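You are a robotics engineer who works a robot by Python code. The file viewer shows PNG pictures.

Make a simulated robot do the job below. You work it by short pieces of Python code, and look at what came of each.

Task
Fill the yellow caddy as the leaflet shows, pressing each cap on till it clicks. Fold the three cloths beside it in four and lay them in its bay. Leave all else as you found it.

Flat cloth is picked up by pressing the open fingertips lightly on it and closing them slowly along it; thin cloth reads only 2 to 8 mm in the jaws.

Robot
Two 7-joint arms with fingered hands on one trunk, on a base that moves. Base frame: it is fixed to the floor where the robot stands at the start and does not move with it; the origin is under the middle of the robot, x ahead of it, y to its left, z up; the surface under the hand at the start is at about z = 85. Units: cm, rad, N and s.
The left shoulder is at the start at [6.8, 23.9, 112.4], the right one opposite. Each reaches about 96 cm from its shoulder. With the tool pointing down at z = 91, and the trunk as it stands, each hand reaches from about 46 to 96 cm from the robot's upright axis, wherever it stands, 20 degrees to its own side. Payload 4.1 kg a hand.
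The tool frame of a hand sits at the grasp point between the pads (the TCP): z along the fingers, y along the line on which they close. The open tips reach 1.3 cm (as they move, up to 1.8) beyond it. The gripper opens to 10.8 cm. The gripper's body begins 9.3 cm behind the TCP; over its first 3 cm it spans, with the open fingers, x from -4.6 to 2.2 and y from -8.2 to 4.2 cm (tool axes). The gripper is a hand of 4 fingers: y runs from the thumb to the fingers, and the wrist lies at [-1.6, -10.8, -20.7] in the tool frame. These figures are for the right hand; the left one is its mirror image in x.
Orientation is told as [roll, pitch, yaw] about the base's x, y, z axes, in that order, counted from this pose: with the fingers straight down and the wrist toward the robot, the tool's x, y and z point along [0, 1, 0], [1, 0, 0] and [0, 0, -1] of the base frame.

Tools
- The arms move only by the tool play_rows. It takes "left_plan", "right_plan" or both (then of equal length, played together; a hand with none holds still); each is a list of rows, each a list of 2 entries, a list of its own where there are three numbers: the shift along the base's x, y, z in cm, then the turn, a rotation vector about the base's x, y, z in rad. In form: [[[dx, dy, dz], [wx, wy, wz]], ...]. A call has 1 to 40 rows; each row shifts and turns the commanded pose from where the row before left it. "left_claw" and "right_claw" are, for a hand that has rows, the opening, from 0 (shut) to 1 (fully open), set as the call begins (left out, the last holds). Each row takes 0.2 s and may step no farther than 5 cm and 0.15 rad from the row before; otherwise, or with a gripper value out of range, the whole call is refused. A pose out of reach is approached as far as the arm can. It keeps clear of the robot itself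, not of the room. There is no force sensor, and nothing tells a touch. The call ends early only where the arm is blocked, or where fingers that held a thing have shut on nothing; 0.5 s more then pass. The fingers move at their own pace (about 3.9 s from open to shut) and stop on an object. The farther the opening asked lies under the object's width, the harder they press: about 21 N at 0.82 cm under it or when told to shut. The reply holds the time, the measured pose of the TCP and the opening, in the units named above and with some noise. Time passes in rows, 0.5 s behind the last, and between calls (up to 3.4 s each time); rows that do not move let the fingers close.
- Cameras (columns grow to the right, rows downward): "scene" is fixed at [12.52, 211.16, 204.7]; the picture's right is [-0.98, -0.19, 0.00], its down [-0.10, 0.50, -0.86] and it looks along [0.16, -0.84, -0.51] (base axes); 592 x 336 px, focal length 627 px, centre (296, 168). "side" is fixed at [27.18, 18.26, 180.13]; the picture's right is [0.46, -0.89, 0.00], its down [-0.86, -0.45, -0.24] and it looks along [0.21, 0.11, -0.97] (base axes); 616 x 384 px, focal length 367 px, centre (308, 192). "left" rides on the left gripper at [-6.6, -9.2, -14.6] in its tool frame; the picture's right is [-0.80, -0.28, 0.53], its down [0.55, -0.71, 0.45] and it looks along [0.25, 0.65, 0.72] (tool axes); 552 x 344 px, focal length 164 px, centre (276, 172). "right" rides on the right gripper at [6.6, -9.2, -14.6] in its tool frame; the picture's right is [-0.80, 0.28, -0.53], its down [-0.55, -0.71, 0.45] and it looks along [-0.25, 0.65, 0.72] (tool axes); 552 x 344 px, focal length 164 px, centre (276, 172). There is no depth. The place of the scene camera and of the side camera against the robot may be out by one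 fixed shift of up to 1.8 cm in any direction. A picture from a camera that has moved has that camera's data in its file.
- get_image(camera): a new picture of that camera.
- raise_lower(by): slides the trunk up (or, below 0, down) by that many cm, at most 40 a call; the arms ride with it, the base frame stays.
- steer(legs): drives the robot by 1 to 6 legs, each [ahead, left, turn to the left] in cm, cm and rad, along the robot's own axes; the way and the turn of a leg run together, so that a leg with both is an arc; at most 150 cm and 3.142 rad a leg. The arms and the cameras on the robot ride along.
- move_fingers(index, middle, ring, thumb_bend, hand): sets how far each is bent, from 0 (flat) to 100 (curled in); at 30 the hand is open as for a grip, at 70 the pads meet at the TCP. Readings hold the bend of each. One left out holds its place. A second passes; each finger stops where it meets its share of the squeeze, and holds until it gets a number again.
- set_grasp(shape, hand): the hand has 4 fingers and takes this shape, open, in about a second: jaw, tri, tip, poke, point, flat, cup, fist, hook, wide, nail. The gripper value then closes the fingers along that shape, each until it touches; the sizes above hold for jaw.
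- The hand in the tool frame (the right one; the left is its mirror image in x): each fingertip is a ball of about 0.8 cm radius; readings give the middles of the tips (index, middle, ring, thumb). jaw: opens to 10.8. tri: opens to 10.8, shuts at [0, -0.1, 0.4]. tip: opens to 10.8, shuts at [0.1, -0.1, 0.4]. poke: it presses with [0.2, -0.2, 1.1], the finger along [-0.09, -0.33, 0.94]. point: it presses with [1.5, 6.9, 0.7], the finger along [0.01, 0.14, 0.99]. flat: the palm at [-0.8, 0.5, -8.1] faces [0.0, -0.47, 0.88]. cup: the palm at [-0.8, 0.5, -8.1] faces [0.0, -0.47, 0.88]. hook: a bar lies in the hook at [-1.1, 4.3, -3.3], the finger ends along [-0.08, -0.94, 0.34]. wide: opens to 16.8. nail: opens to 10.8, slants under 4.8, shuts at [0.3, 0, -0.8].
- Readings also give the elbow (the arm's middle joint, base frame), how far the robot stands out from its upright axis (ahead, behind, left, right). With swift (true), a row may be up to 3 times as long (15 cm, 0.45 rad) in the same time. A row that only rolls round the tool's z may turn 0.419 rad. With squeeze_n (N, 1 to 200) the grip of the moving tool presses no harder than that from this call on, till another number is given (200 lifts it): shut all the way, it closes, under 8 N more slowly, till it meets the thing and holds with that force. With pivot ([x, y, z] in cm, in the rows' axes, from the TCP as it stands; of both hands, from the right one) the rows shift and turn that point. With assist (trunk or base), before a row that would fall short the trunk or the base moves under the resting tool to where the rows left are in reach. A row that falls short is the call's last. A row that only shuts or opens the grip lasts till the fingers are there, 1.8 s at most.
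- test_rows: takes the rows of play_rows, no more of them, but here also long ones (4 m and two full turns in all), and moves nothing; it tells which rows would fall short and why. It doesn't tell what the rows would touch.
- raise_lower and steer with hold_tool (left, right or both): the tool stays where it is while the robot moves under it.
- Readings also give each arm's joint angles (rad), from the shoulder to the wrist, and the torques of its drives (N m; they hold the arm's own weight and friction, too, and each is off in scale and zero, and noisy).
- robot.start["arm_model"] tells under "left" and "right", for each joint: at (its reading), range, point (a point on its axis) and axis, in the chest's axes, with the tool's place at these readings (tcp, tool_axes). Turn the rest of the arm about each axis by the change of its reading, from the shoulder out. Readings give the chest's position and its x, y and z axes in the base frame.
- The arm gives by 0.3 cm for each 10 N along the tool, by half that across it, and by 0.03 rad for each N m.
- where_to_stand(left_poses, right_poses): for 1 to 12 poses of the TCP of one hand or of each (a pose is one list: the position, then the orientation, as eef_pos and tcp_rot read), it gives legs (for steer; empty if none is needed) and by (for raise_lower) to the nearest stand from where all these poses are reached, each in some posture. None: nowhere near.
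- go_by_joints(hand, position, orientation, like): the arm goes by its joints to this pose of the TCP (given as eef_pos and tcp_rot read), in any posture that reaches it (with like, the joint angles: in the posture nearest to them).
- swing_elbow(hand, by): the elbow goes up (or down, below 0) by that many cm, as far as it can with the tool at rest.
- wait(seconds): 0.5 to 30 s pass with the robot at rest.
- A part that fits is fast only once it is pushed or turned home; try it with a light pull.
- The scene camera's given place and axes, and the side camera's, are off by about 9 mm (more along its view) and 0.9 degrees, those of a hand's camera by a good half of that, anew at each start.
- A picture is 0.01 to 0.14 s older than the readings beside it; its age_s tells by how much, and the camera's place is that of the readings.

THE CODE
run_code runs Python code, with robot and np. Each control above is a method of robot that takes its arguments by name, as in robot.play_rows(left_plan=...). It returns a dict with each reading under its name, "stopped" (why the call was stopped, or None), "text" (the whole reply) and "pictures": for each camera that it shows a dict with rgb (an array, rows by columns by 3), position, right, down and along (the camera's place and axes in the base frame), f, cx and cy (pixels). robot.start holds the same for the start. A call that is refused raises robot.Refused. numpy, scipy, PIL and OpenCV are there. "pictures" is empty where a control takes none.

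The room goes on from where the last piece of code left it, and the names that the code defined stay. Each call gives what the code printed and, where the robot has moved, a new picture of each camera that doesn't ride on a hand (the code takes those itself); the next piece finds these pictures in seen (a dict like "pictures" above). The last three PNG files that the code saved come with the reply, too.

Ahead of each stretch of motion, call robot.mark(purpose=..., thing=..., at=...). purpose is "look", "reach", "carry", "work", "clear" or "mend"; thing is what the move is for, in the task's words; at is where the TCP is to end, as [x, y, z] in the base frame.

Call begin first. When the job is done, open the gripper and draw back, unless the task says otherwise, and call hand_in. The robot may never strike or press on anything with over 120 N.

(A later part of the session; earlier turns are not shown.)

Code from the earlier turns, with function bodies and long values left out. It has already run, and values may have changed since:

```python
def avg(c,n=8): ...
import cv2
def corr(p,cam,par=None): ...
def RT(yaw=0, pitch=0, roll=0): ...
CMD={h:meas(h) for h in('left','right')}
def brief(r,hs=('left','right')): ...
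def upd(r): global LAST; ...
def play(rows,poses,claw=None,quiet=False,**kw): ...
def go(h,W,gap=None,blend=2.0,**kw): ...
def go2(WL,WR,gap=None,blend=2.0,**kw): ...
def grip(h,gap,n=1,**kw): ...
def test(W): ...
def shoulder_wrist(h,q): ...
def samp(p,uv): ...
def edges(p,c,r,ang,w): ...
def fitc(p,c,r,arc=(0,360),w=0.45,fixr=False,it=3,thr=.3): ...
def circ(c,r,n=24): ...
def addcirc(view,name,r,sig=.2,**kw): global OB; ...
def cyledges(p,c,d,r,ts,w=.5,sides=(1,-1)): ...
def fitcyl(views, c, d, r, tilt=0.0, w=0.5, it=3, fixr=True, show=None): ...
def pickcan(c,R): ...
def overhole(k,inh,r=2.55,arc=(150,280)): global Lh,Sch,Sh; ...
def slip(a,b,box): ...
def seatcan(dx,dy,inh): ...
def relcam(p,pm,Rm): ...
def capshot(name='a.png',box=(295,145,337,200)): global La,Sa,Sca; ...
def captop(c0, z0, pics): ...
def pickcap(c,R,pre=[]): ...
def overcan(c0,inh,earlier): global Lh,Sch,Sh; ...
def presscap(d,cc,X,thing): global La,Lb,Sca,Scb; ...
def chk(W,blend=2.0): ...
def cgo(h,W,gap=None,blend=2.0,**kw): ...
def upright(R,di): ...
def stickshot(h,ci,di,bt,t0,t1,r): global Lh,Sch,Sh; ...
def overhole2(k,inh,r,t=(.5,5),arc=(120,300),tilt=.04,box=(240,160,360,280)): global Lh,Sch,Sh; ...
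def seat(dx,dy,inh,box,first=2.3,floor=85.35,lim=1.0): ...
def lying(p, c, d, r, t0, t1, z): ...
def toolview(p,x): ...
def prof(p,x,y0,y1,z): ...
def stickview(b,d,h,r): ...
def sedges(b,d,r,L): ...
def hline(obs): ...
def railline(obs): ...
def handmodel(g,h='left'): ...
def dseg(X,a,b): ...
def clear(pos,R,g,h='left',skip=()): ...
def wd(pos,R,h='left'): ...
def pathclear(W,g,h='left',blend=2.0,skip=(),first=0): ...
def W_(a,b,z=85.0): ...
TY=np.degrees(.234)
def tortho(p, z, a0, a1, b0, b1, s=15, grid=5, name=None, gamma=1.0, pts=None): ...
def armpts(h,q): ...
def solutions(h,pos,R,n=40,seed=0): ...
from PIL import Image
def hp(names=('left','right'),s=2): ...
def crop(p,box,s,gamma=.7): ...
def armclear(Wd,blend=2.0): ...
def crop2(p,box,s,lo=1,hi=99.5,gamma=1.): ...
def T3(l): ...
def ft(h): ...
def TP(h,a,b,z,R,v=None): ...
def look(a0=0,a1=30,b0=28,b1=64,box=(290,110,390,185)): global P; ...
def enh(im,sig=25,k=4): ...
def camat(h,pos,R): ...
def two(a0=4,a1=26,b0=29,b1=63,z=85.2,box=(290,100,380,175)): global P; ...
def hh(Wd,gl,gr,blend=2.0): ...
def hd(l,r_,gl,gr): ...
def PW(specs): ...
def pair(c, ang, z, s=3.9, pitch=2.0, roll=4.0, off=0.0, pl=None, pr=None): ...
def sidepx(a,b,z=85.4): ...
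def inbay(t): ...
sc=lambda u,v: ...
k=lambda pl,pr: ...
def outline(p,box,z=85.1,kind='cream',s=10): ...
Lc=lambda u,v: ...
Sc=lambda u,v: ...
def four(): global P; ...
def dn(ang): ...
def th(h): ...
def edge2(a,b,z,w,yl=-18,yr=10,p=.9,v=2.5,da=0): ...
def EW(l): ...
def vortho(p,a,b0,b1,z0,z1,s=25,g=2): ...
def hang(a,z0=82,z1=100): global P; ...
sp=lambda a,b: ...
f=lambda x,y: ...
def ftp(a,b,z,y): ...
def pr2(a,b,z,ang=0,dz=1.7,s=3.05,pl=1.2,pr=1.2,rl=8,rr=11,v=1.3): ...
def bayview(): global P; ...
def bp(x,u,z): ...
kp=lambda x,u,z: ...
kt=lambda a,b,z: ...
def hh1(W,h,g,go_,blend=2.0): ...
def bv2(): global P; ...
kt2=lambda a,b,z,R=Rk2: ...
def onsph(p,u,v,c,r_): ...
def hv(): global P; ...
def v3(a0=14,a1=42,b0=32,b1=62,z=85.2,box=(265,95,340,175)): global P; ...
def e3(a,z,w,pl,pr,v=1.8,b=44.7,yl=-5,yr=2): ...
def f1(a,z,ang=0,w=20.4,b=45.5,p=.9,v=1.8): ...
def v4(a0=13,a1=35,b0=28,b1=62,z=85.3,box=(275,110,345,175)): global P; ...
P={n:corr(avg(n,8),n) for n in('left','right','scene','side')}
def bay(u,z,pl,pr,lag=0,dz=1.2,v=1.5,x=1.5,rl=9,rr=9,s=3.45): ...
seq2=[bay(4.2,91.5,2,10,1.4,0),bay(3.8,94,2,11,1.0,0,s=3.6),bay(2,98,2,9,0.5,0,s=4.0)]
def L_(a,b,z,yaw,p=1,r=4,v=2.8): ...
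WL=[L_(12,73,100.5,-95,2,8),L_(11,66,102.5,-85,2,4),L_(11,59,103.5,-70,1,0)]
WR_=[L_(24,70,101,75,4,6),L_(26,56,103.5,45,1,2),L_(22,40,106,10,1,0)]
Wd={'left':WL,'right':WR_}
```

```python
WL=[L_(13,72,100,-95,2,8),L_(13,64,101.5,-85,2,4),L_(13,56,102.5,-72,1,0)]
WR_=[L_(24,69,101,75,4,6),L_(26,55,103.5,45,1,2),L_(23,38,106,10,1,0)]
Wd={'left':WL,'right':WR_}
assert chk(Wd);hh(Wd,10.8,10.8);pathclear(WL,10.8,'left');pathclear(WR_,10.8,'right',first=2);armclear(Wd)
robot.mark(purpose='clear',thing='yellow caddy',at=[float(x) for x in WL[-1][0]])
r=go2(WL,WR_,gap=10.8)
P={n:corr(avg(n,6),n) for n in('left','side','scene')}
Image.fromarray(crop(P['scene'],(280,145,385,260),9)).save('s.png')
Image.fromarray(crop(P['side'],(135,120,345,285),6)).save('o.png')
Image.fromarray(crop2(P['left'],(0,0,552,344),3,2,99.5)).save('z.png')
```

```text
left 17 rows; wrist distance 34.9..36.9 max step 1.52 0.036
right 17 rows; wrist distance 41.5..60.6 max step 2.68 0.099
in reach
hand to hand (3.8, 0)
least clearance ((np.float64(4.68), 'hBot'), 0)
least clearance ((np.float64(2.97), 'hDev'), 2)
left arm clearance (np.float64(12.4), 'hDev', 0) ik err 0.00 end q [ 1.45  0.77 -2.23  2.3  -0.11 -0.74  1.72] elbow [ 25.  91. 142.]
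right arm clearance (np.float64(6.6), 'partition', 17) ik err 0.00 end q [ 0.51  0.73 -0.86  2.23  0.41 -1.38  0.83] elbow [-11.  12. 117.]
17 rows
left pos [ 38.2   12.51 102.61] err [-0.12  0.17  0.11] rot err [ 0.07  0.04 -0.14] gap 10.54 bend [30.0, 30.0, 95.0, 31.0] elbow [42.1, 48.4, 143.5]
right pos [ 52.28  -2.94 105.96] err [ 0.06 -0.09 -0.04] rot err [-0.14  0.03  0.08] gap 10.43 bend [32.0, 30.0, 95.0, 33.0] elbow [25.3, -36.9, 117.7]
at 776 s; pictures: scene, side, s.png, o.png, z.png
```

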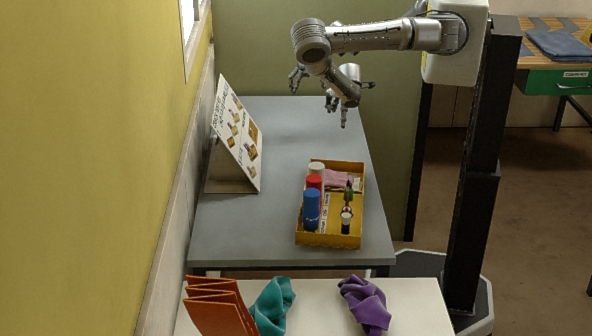

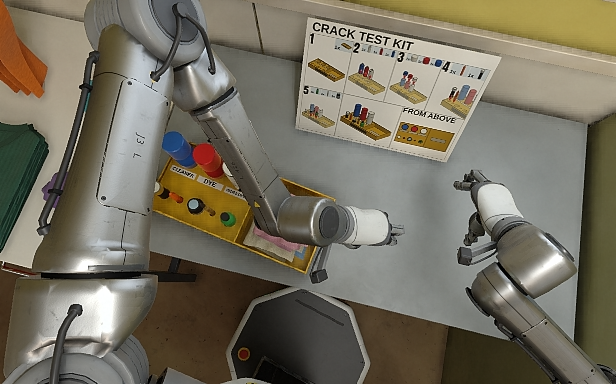

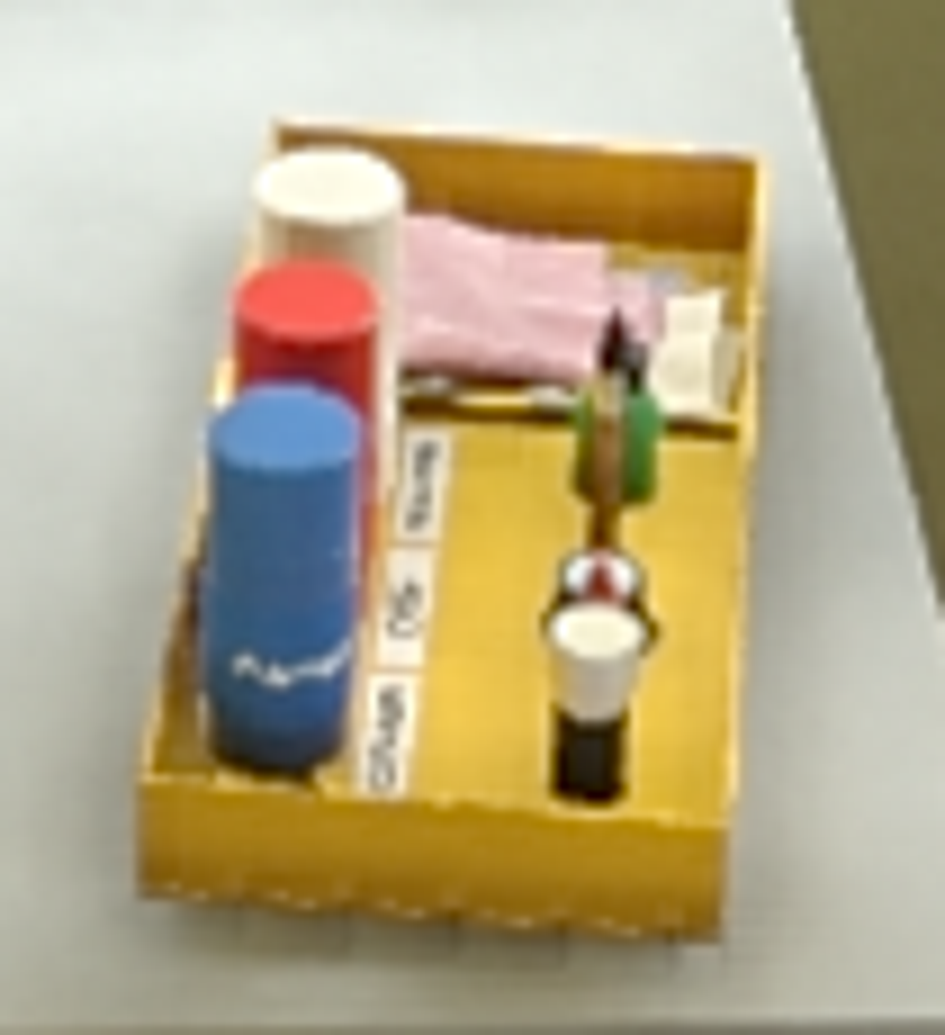

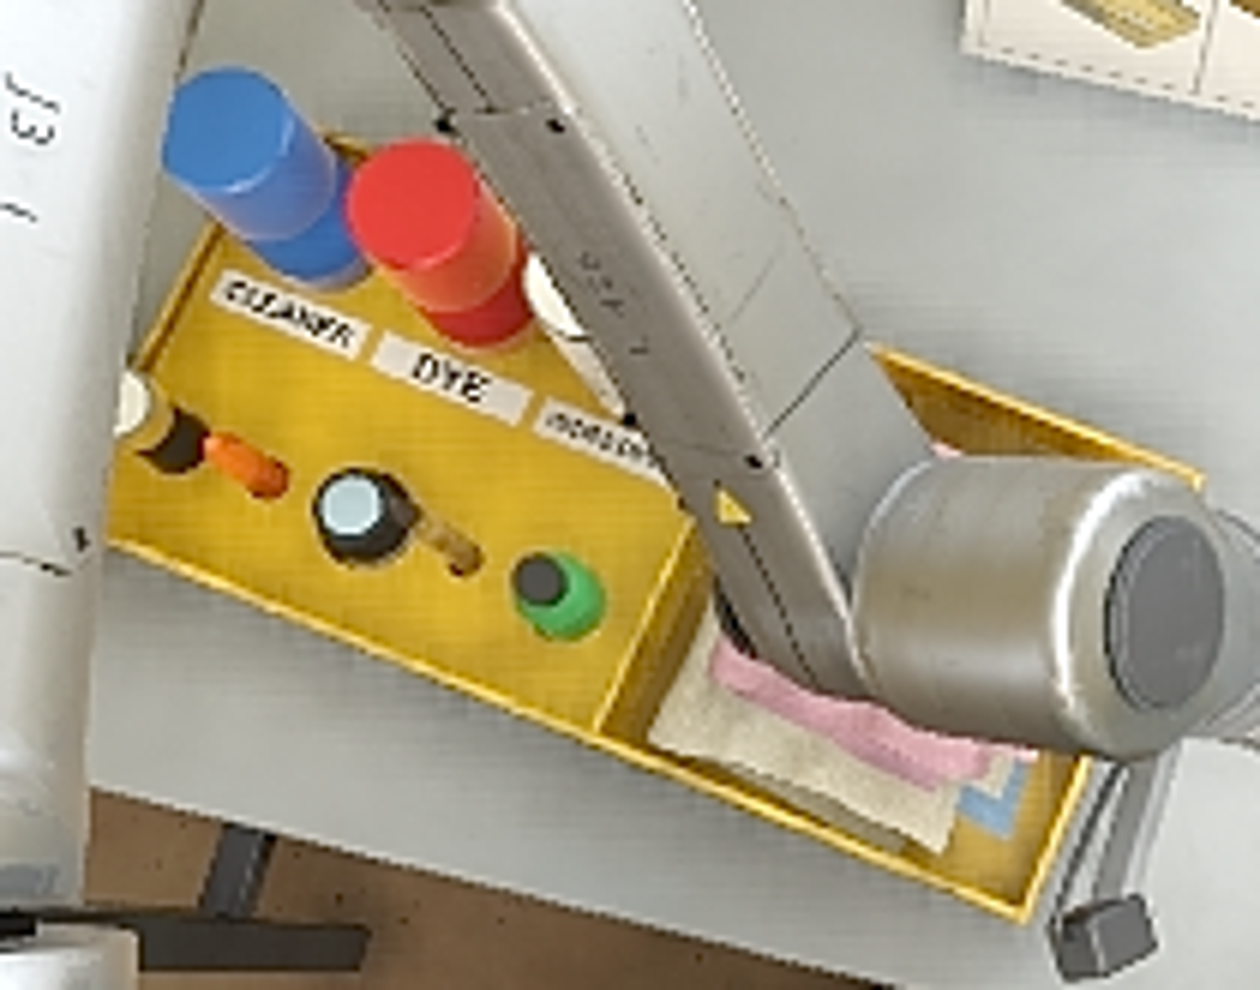

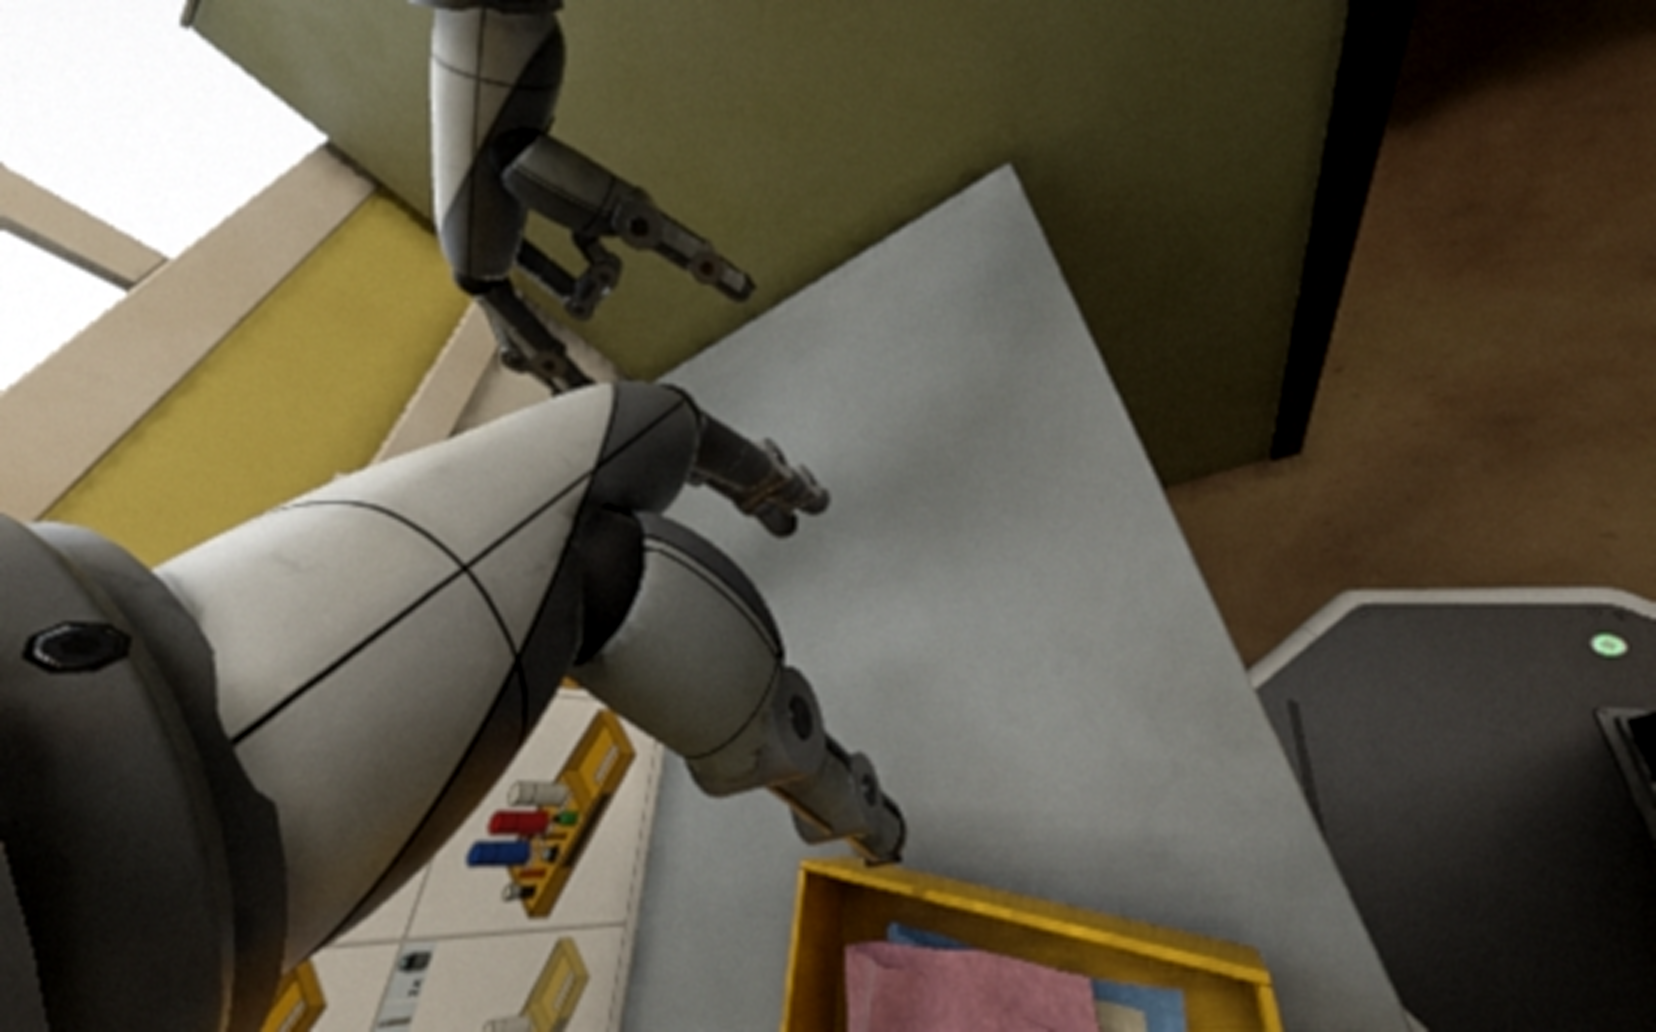

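```python
S=robot.start['pictures']
a=np.hstack([S['scene']['rgb'],P['scene']['rgb']]).astype(np.uint8)
b=np.hstack([S['side']['rgb'],P['side']['rgb']]).astype(np.uint8)
a=cv2.resize(a,(1840,int(a.shape[0]*1840/a.shape[1])),interpolation=cv2.INTER_CUBIC);b=cv2.resize(b,(1840,int(b.shape[0]*1840/b.shape[1])),interpolation=cv2.INTER_CUBIC)
Image.fromarray(np.vstack([a,b])).save('o.png')
Image.fromarray(crop(avg('side',10),(290,10,510,170),8)).save('z.png')
```

```text
at 776 s; pictures: o.png, z.png
```

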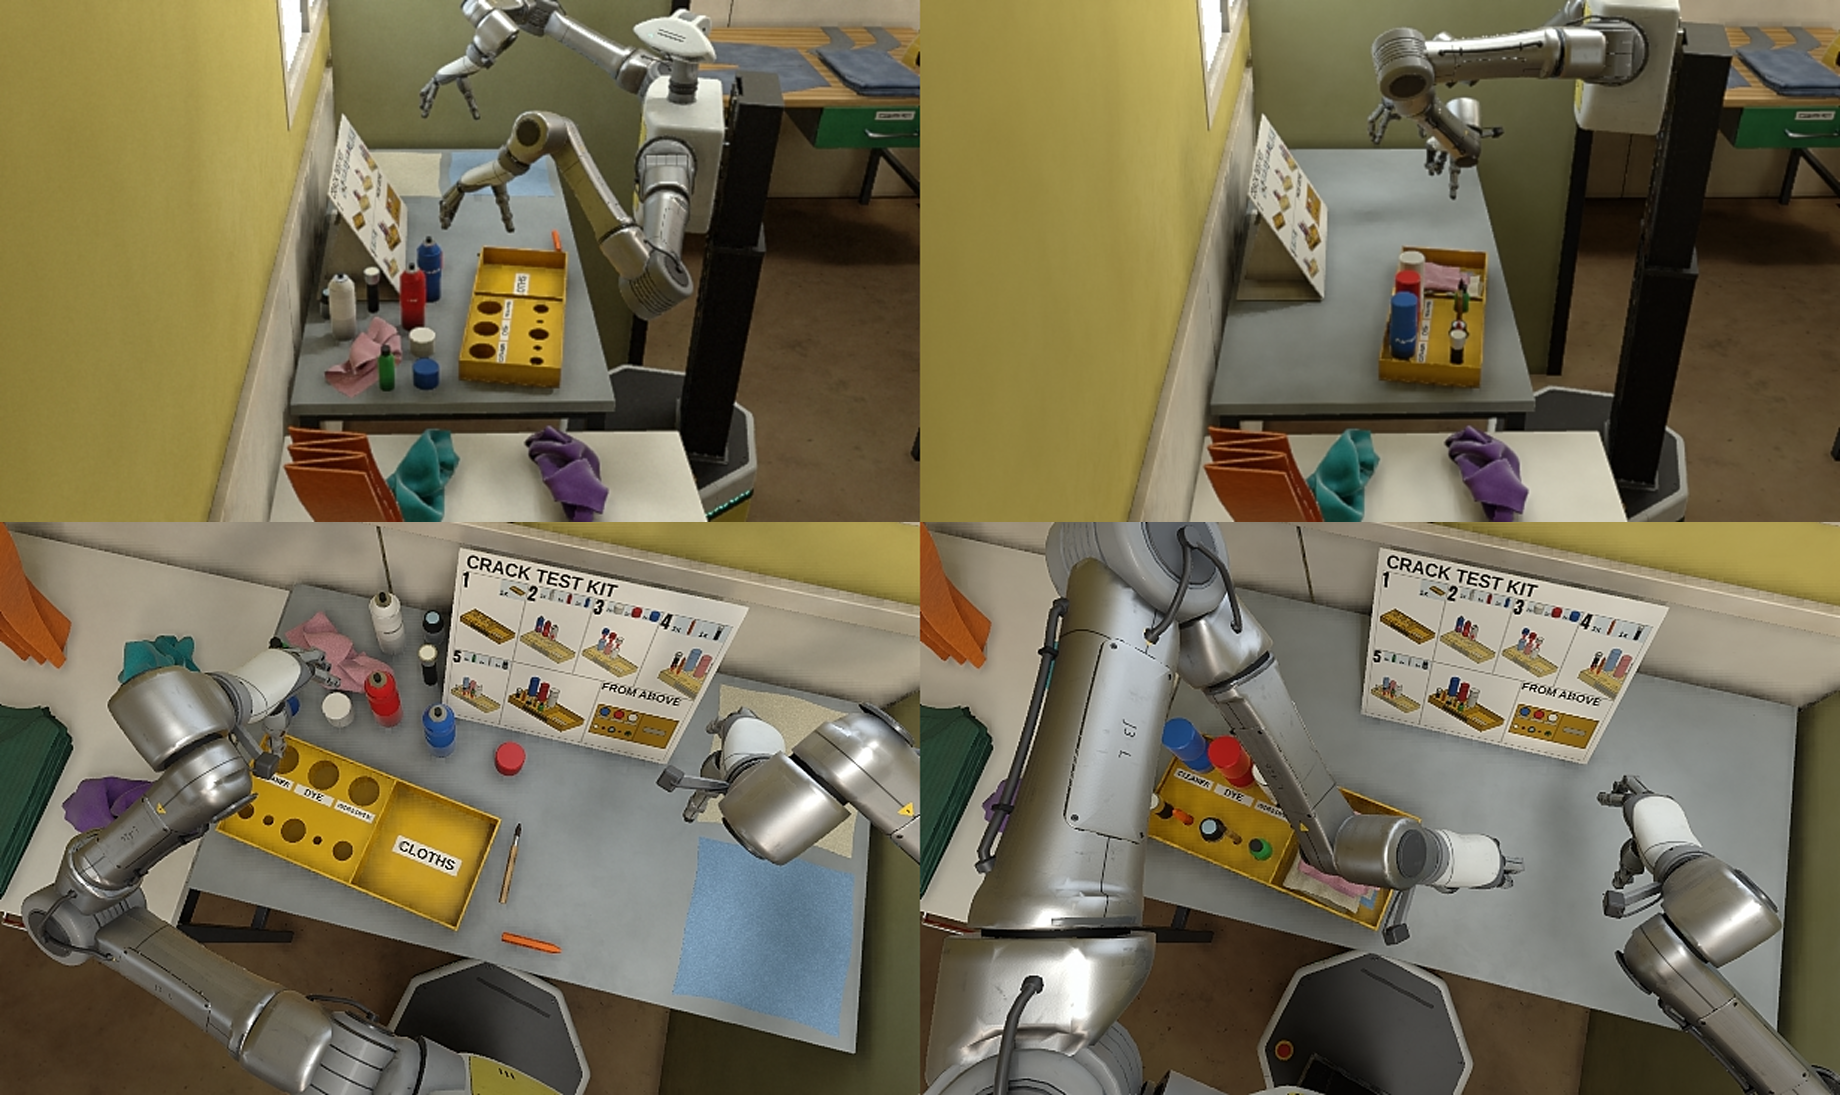

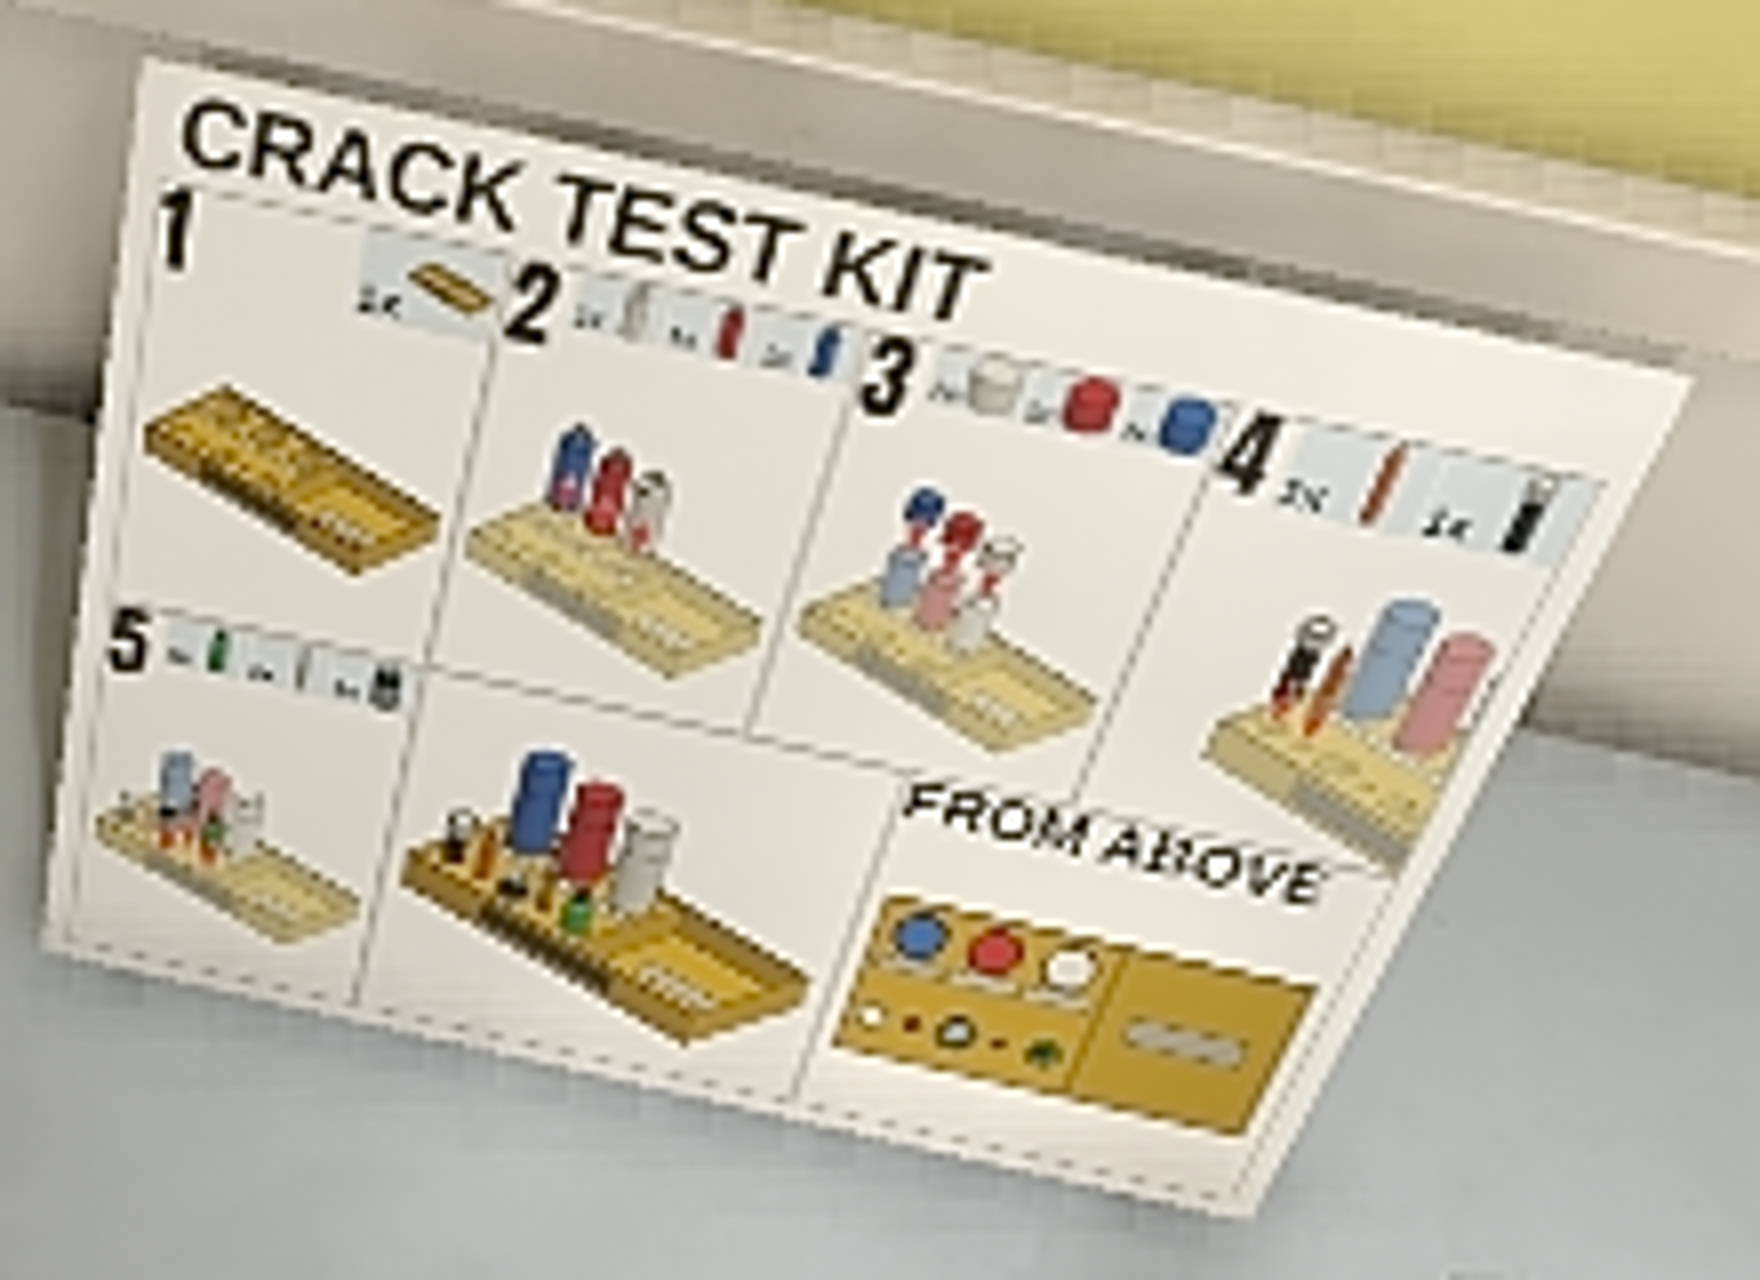

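Request:
hand_in()

```text
Handed in.
```

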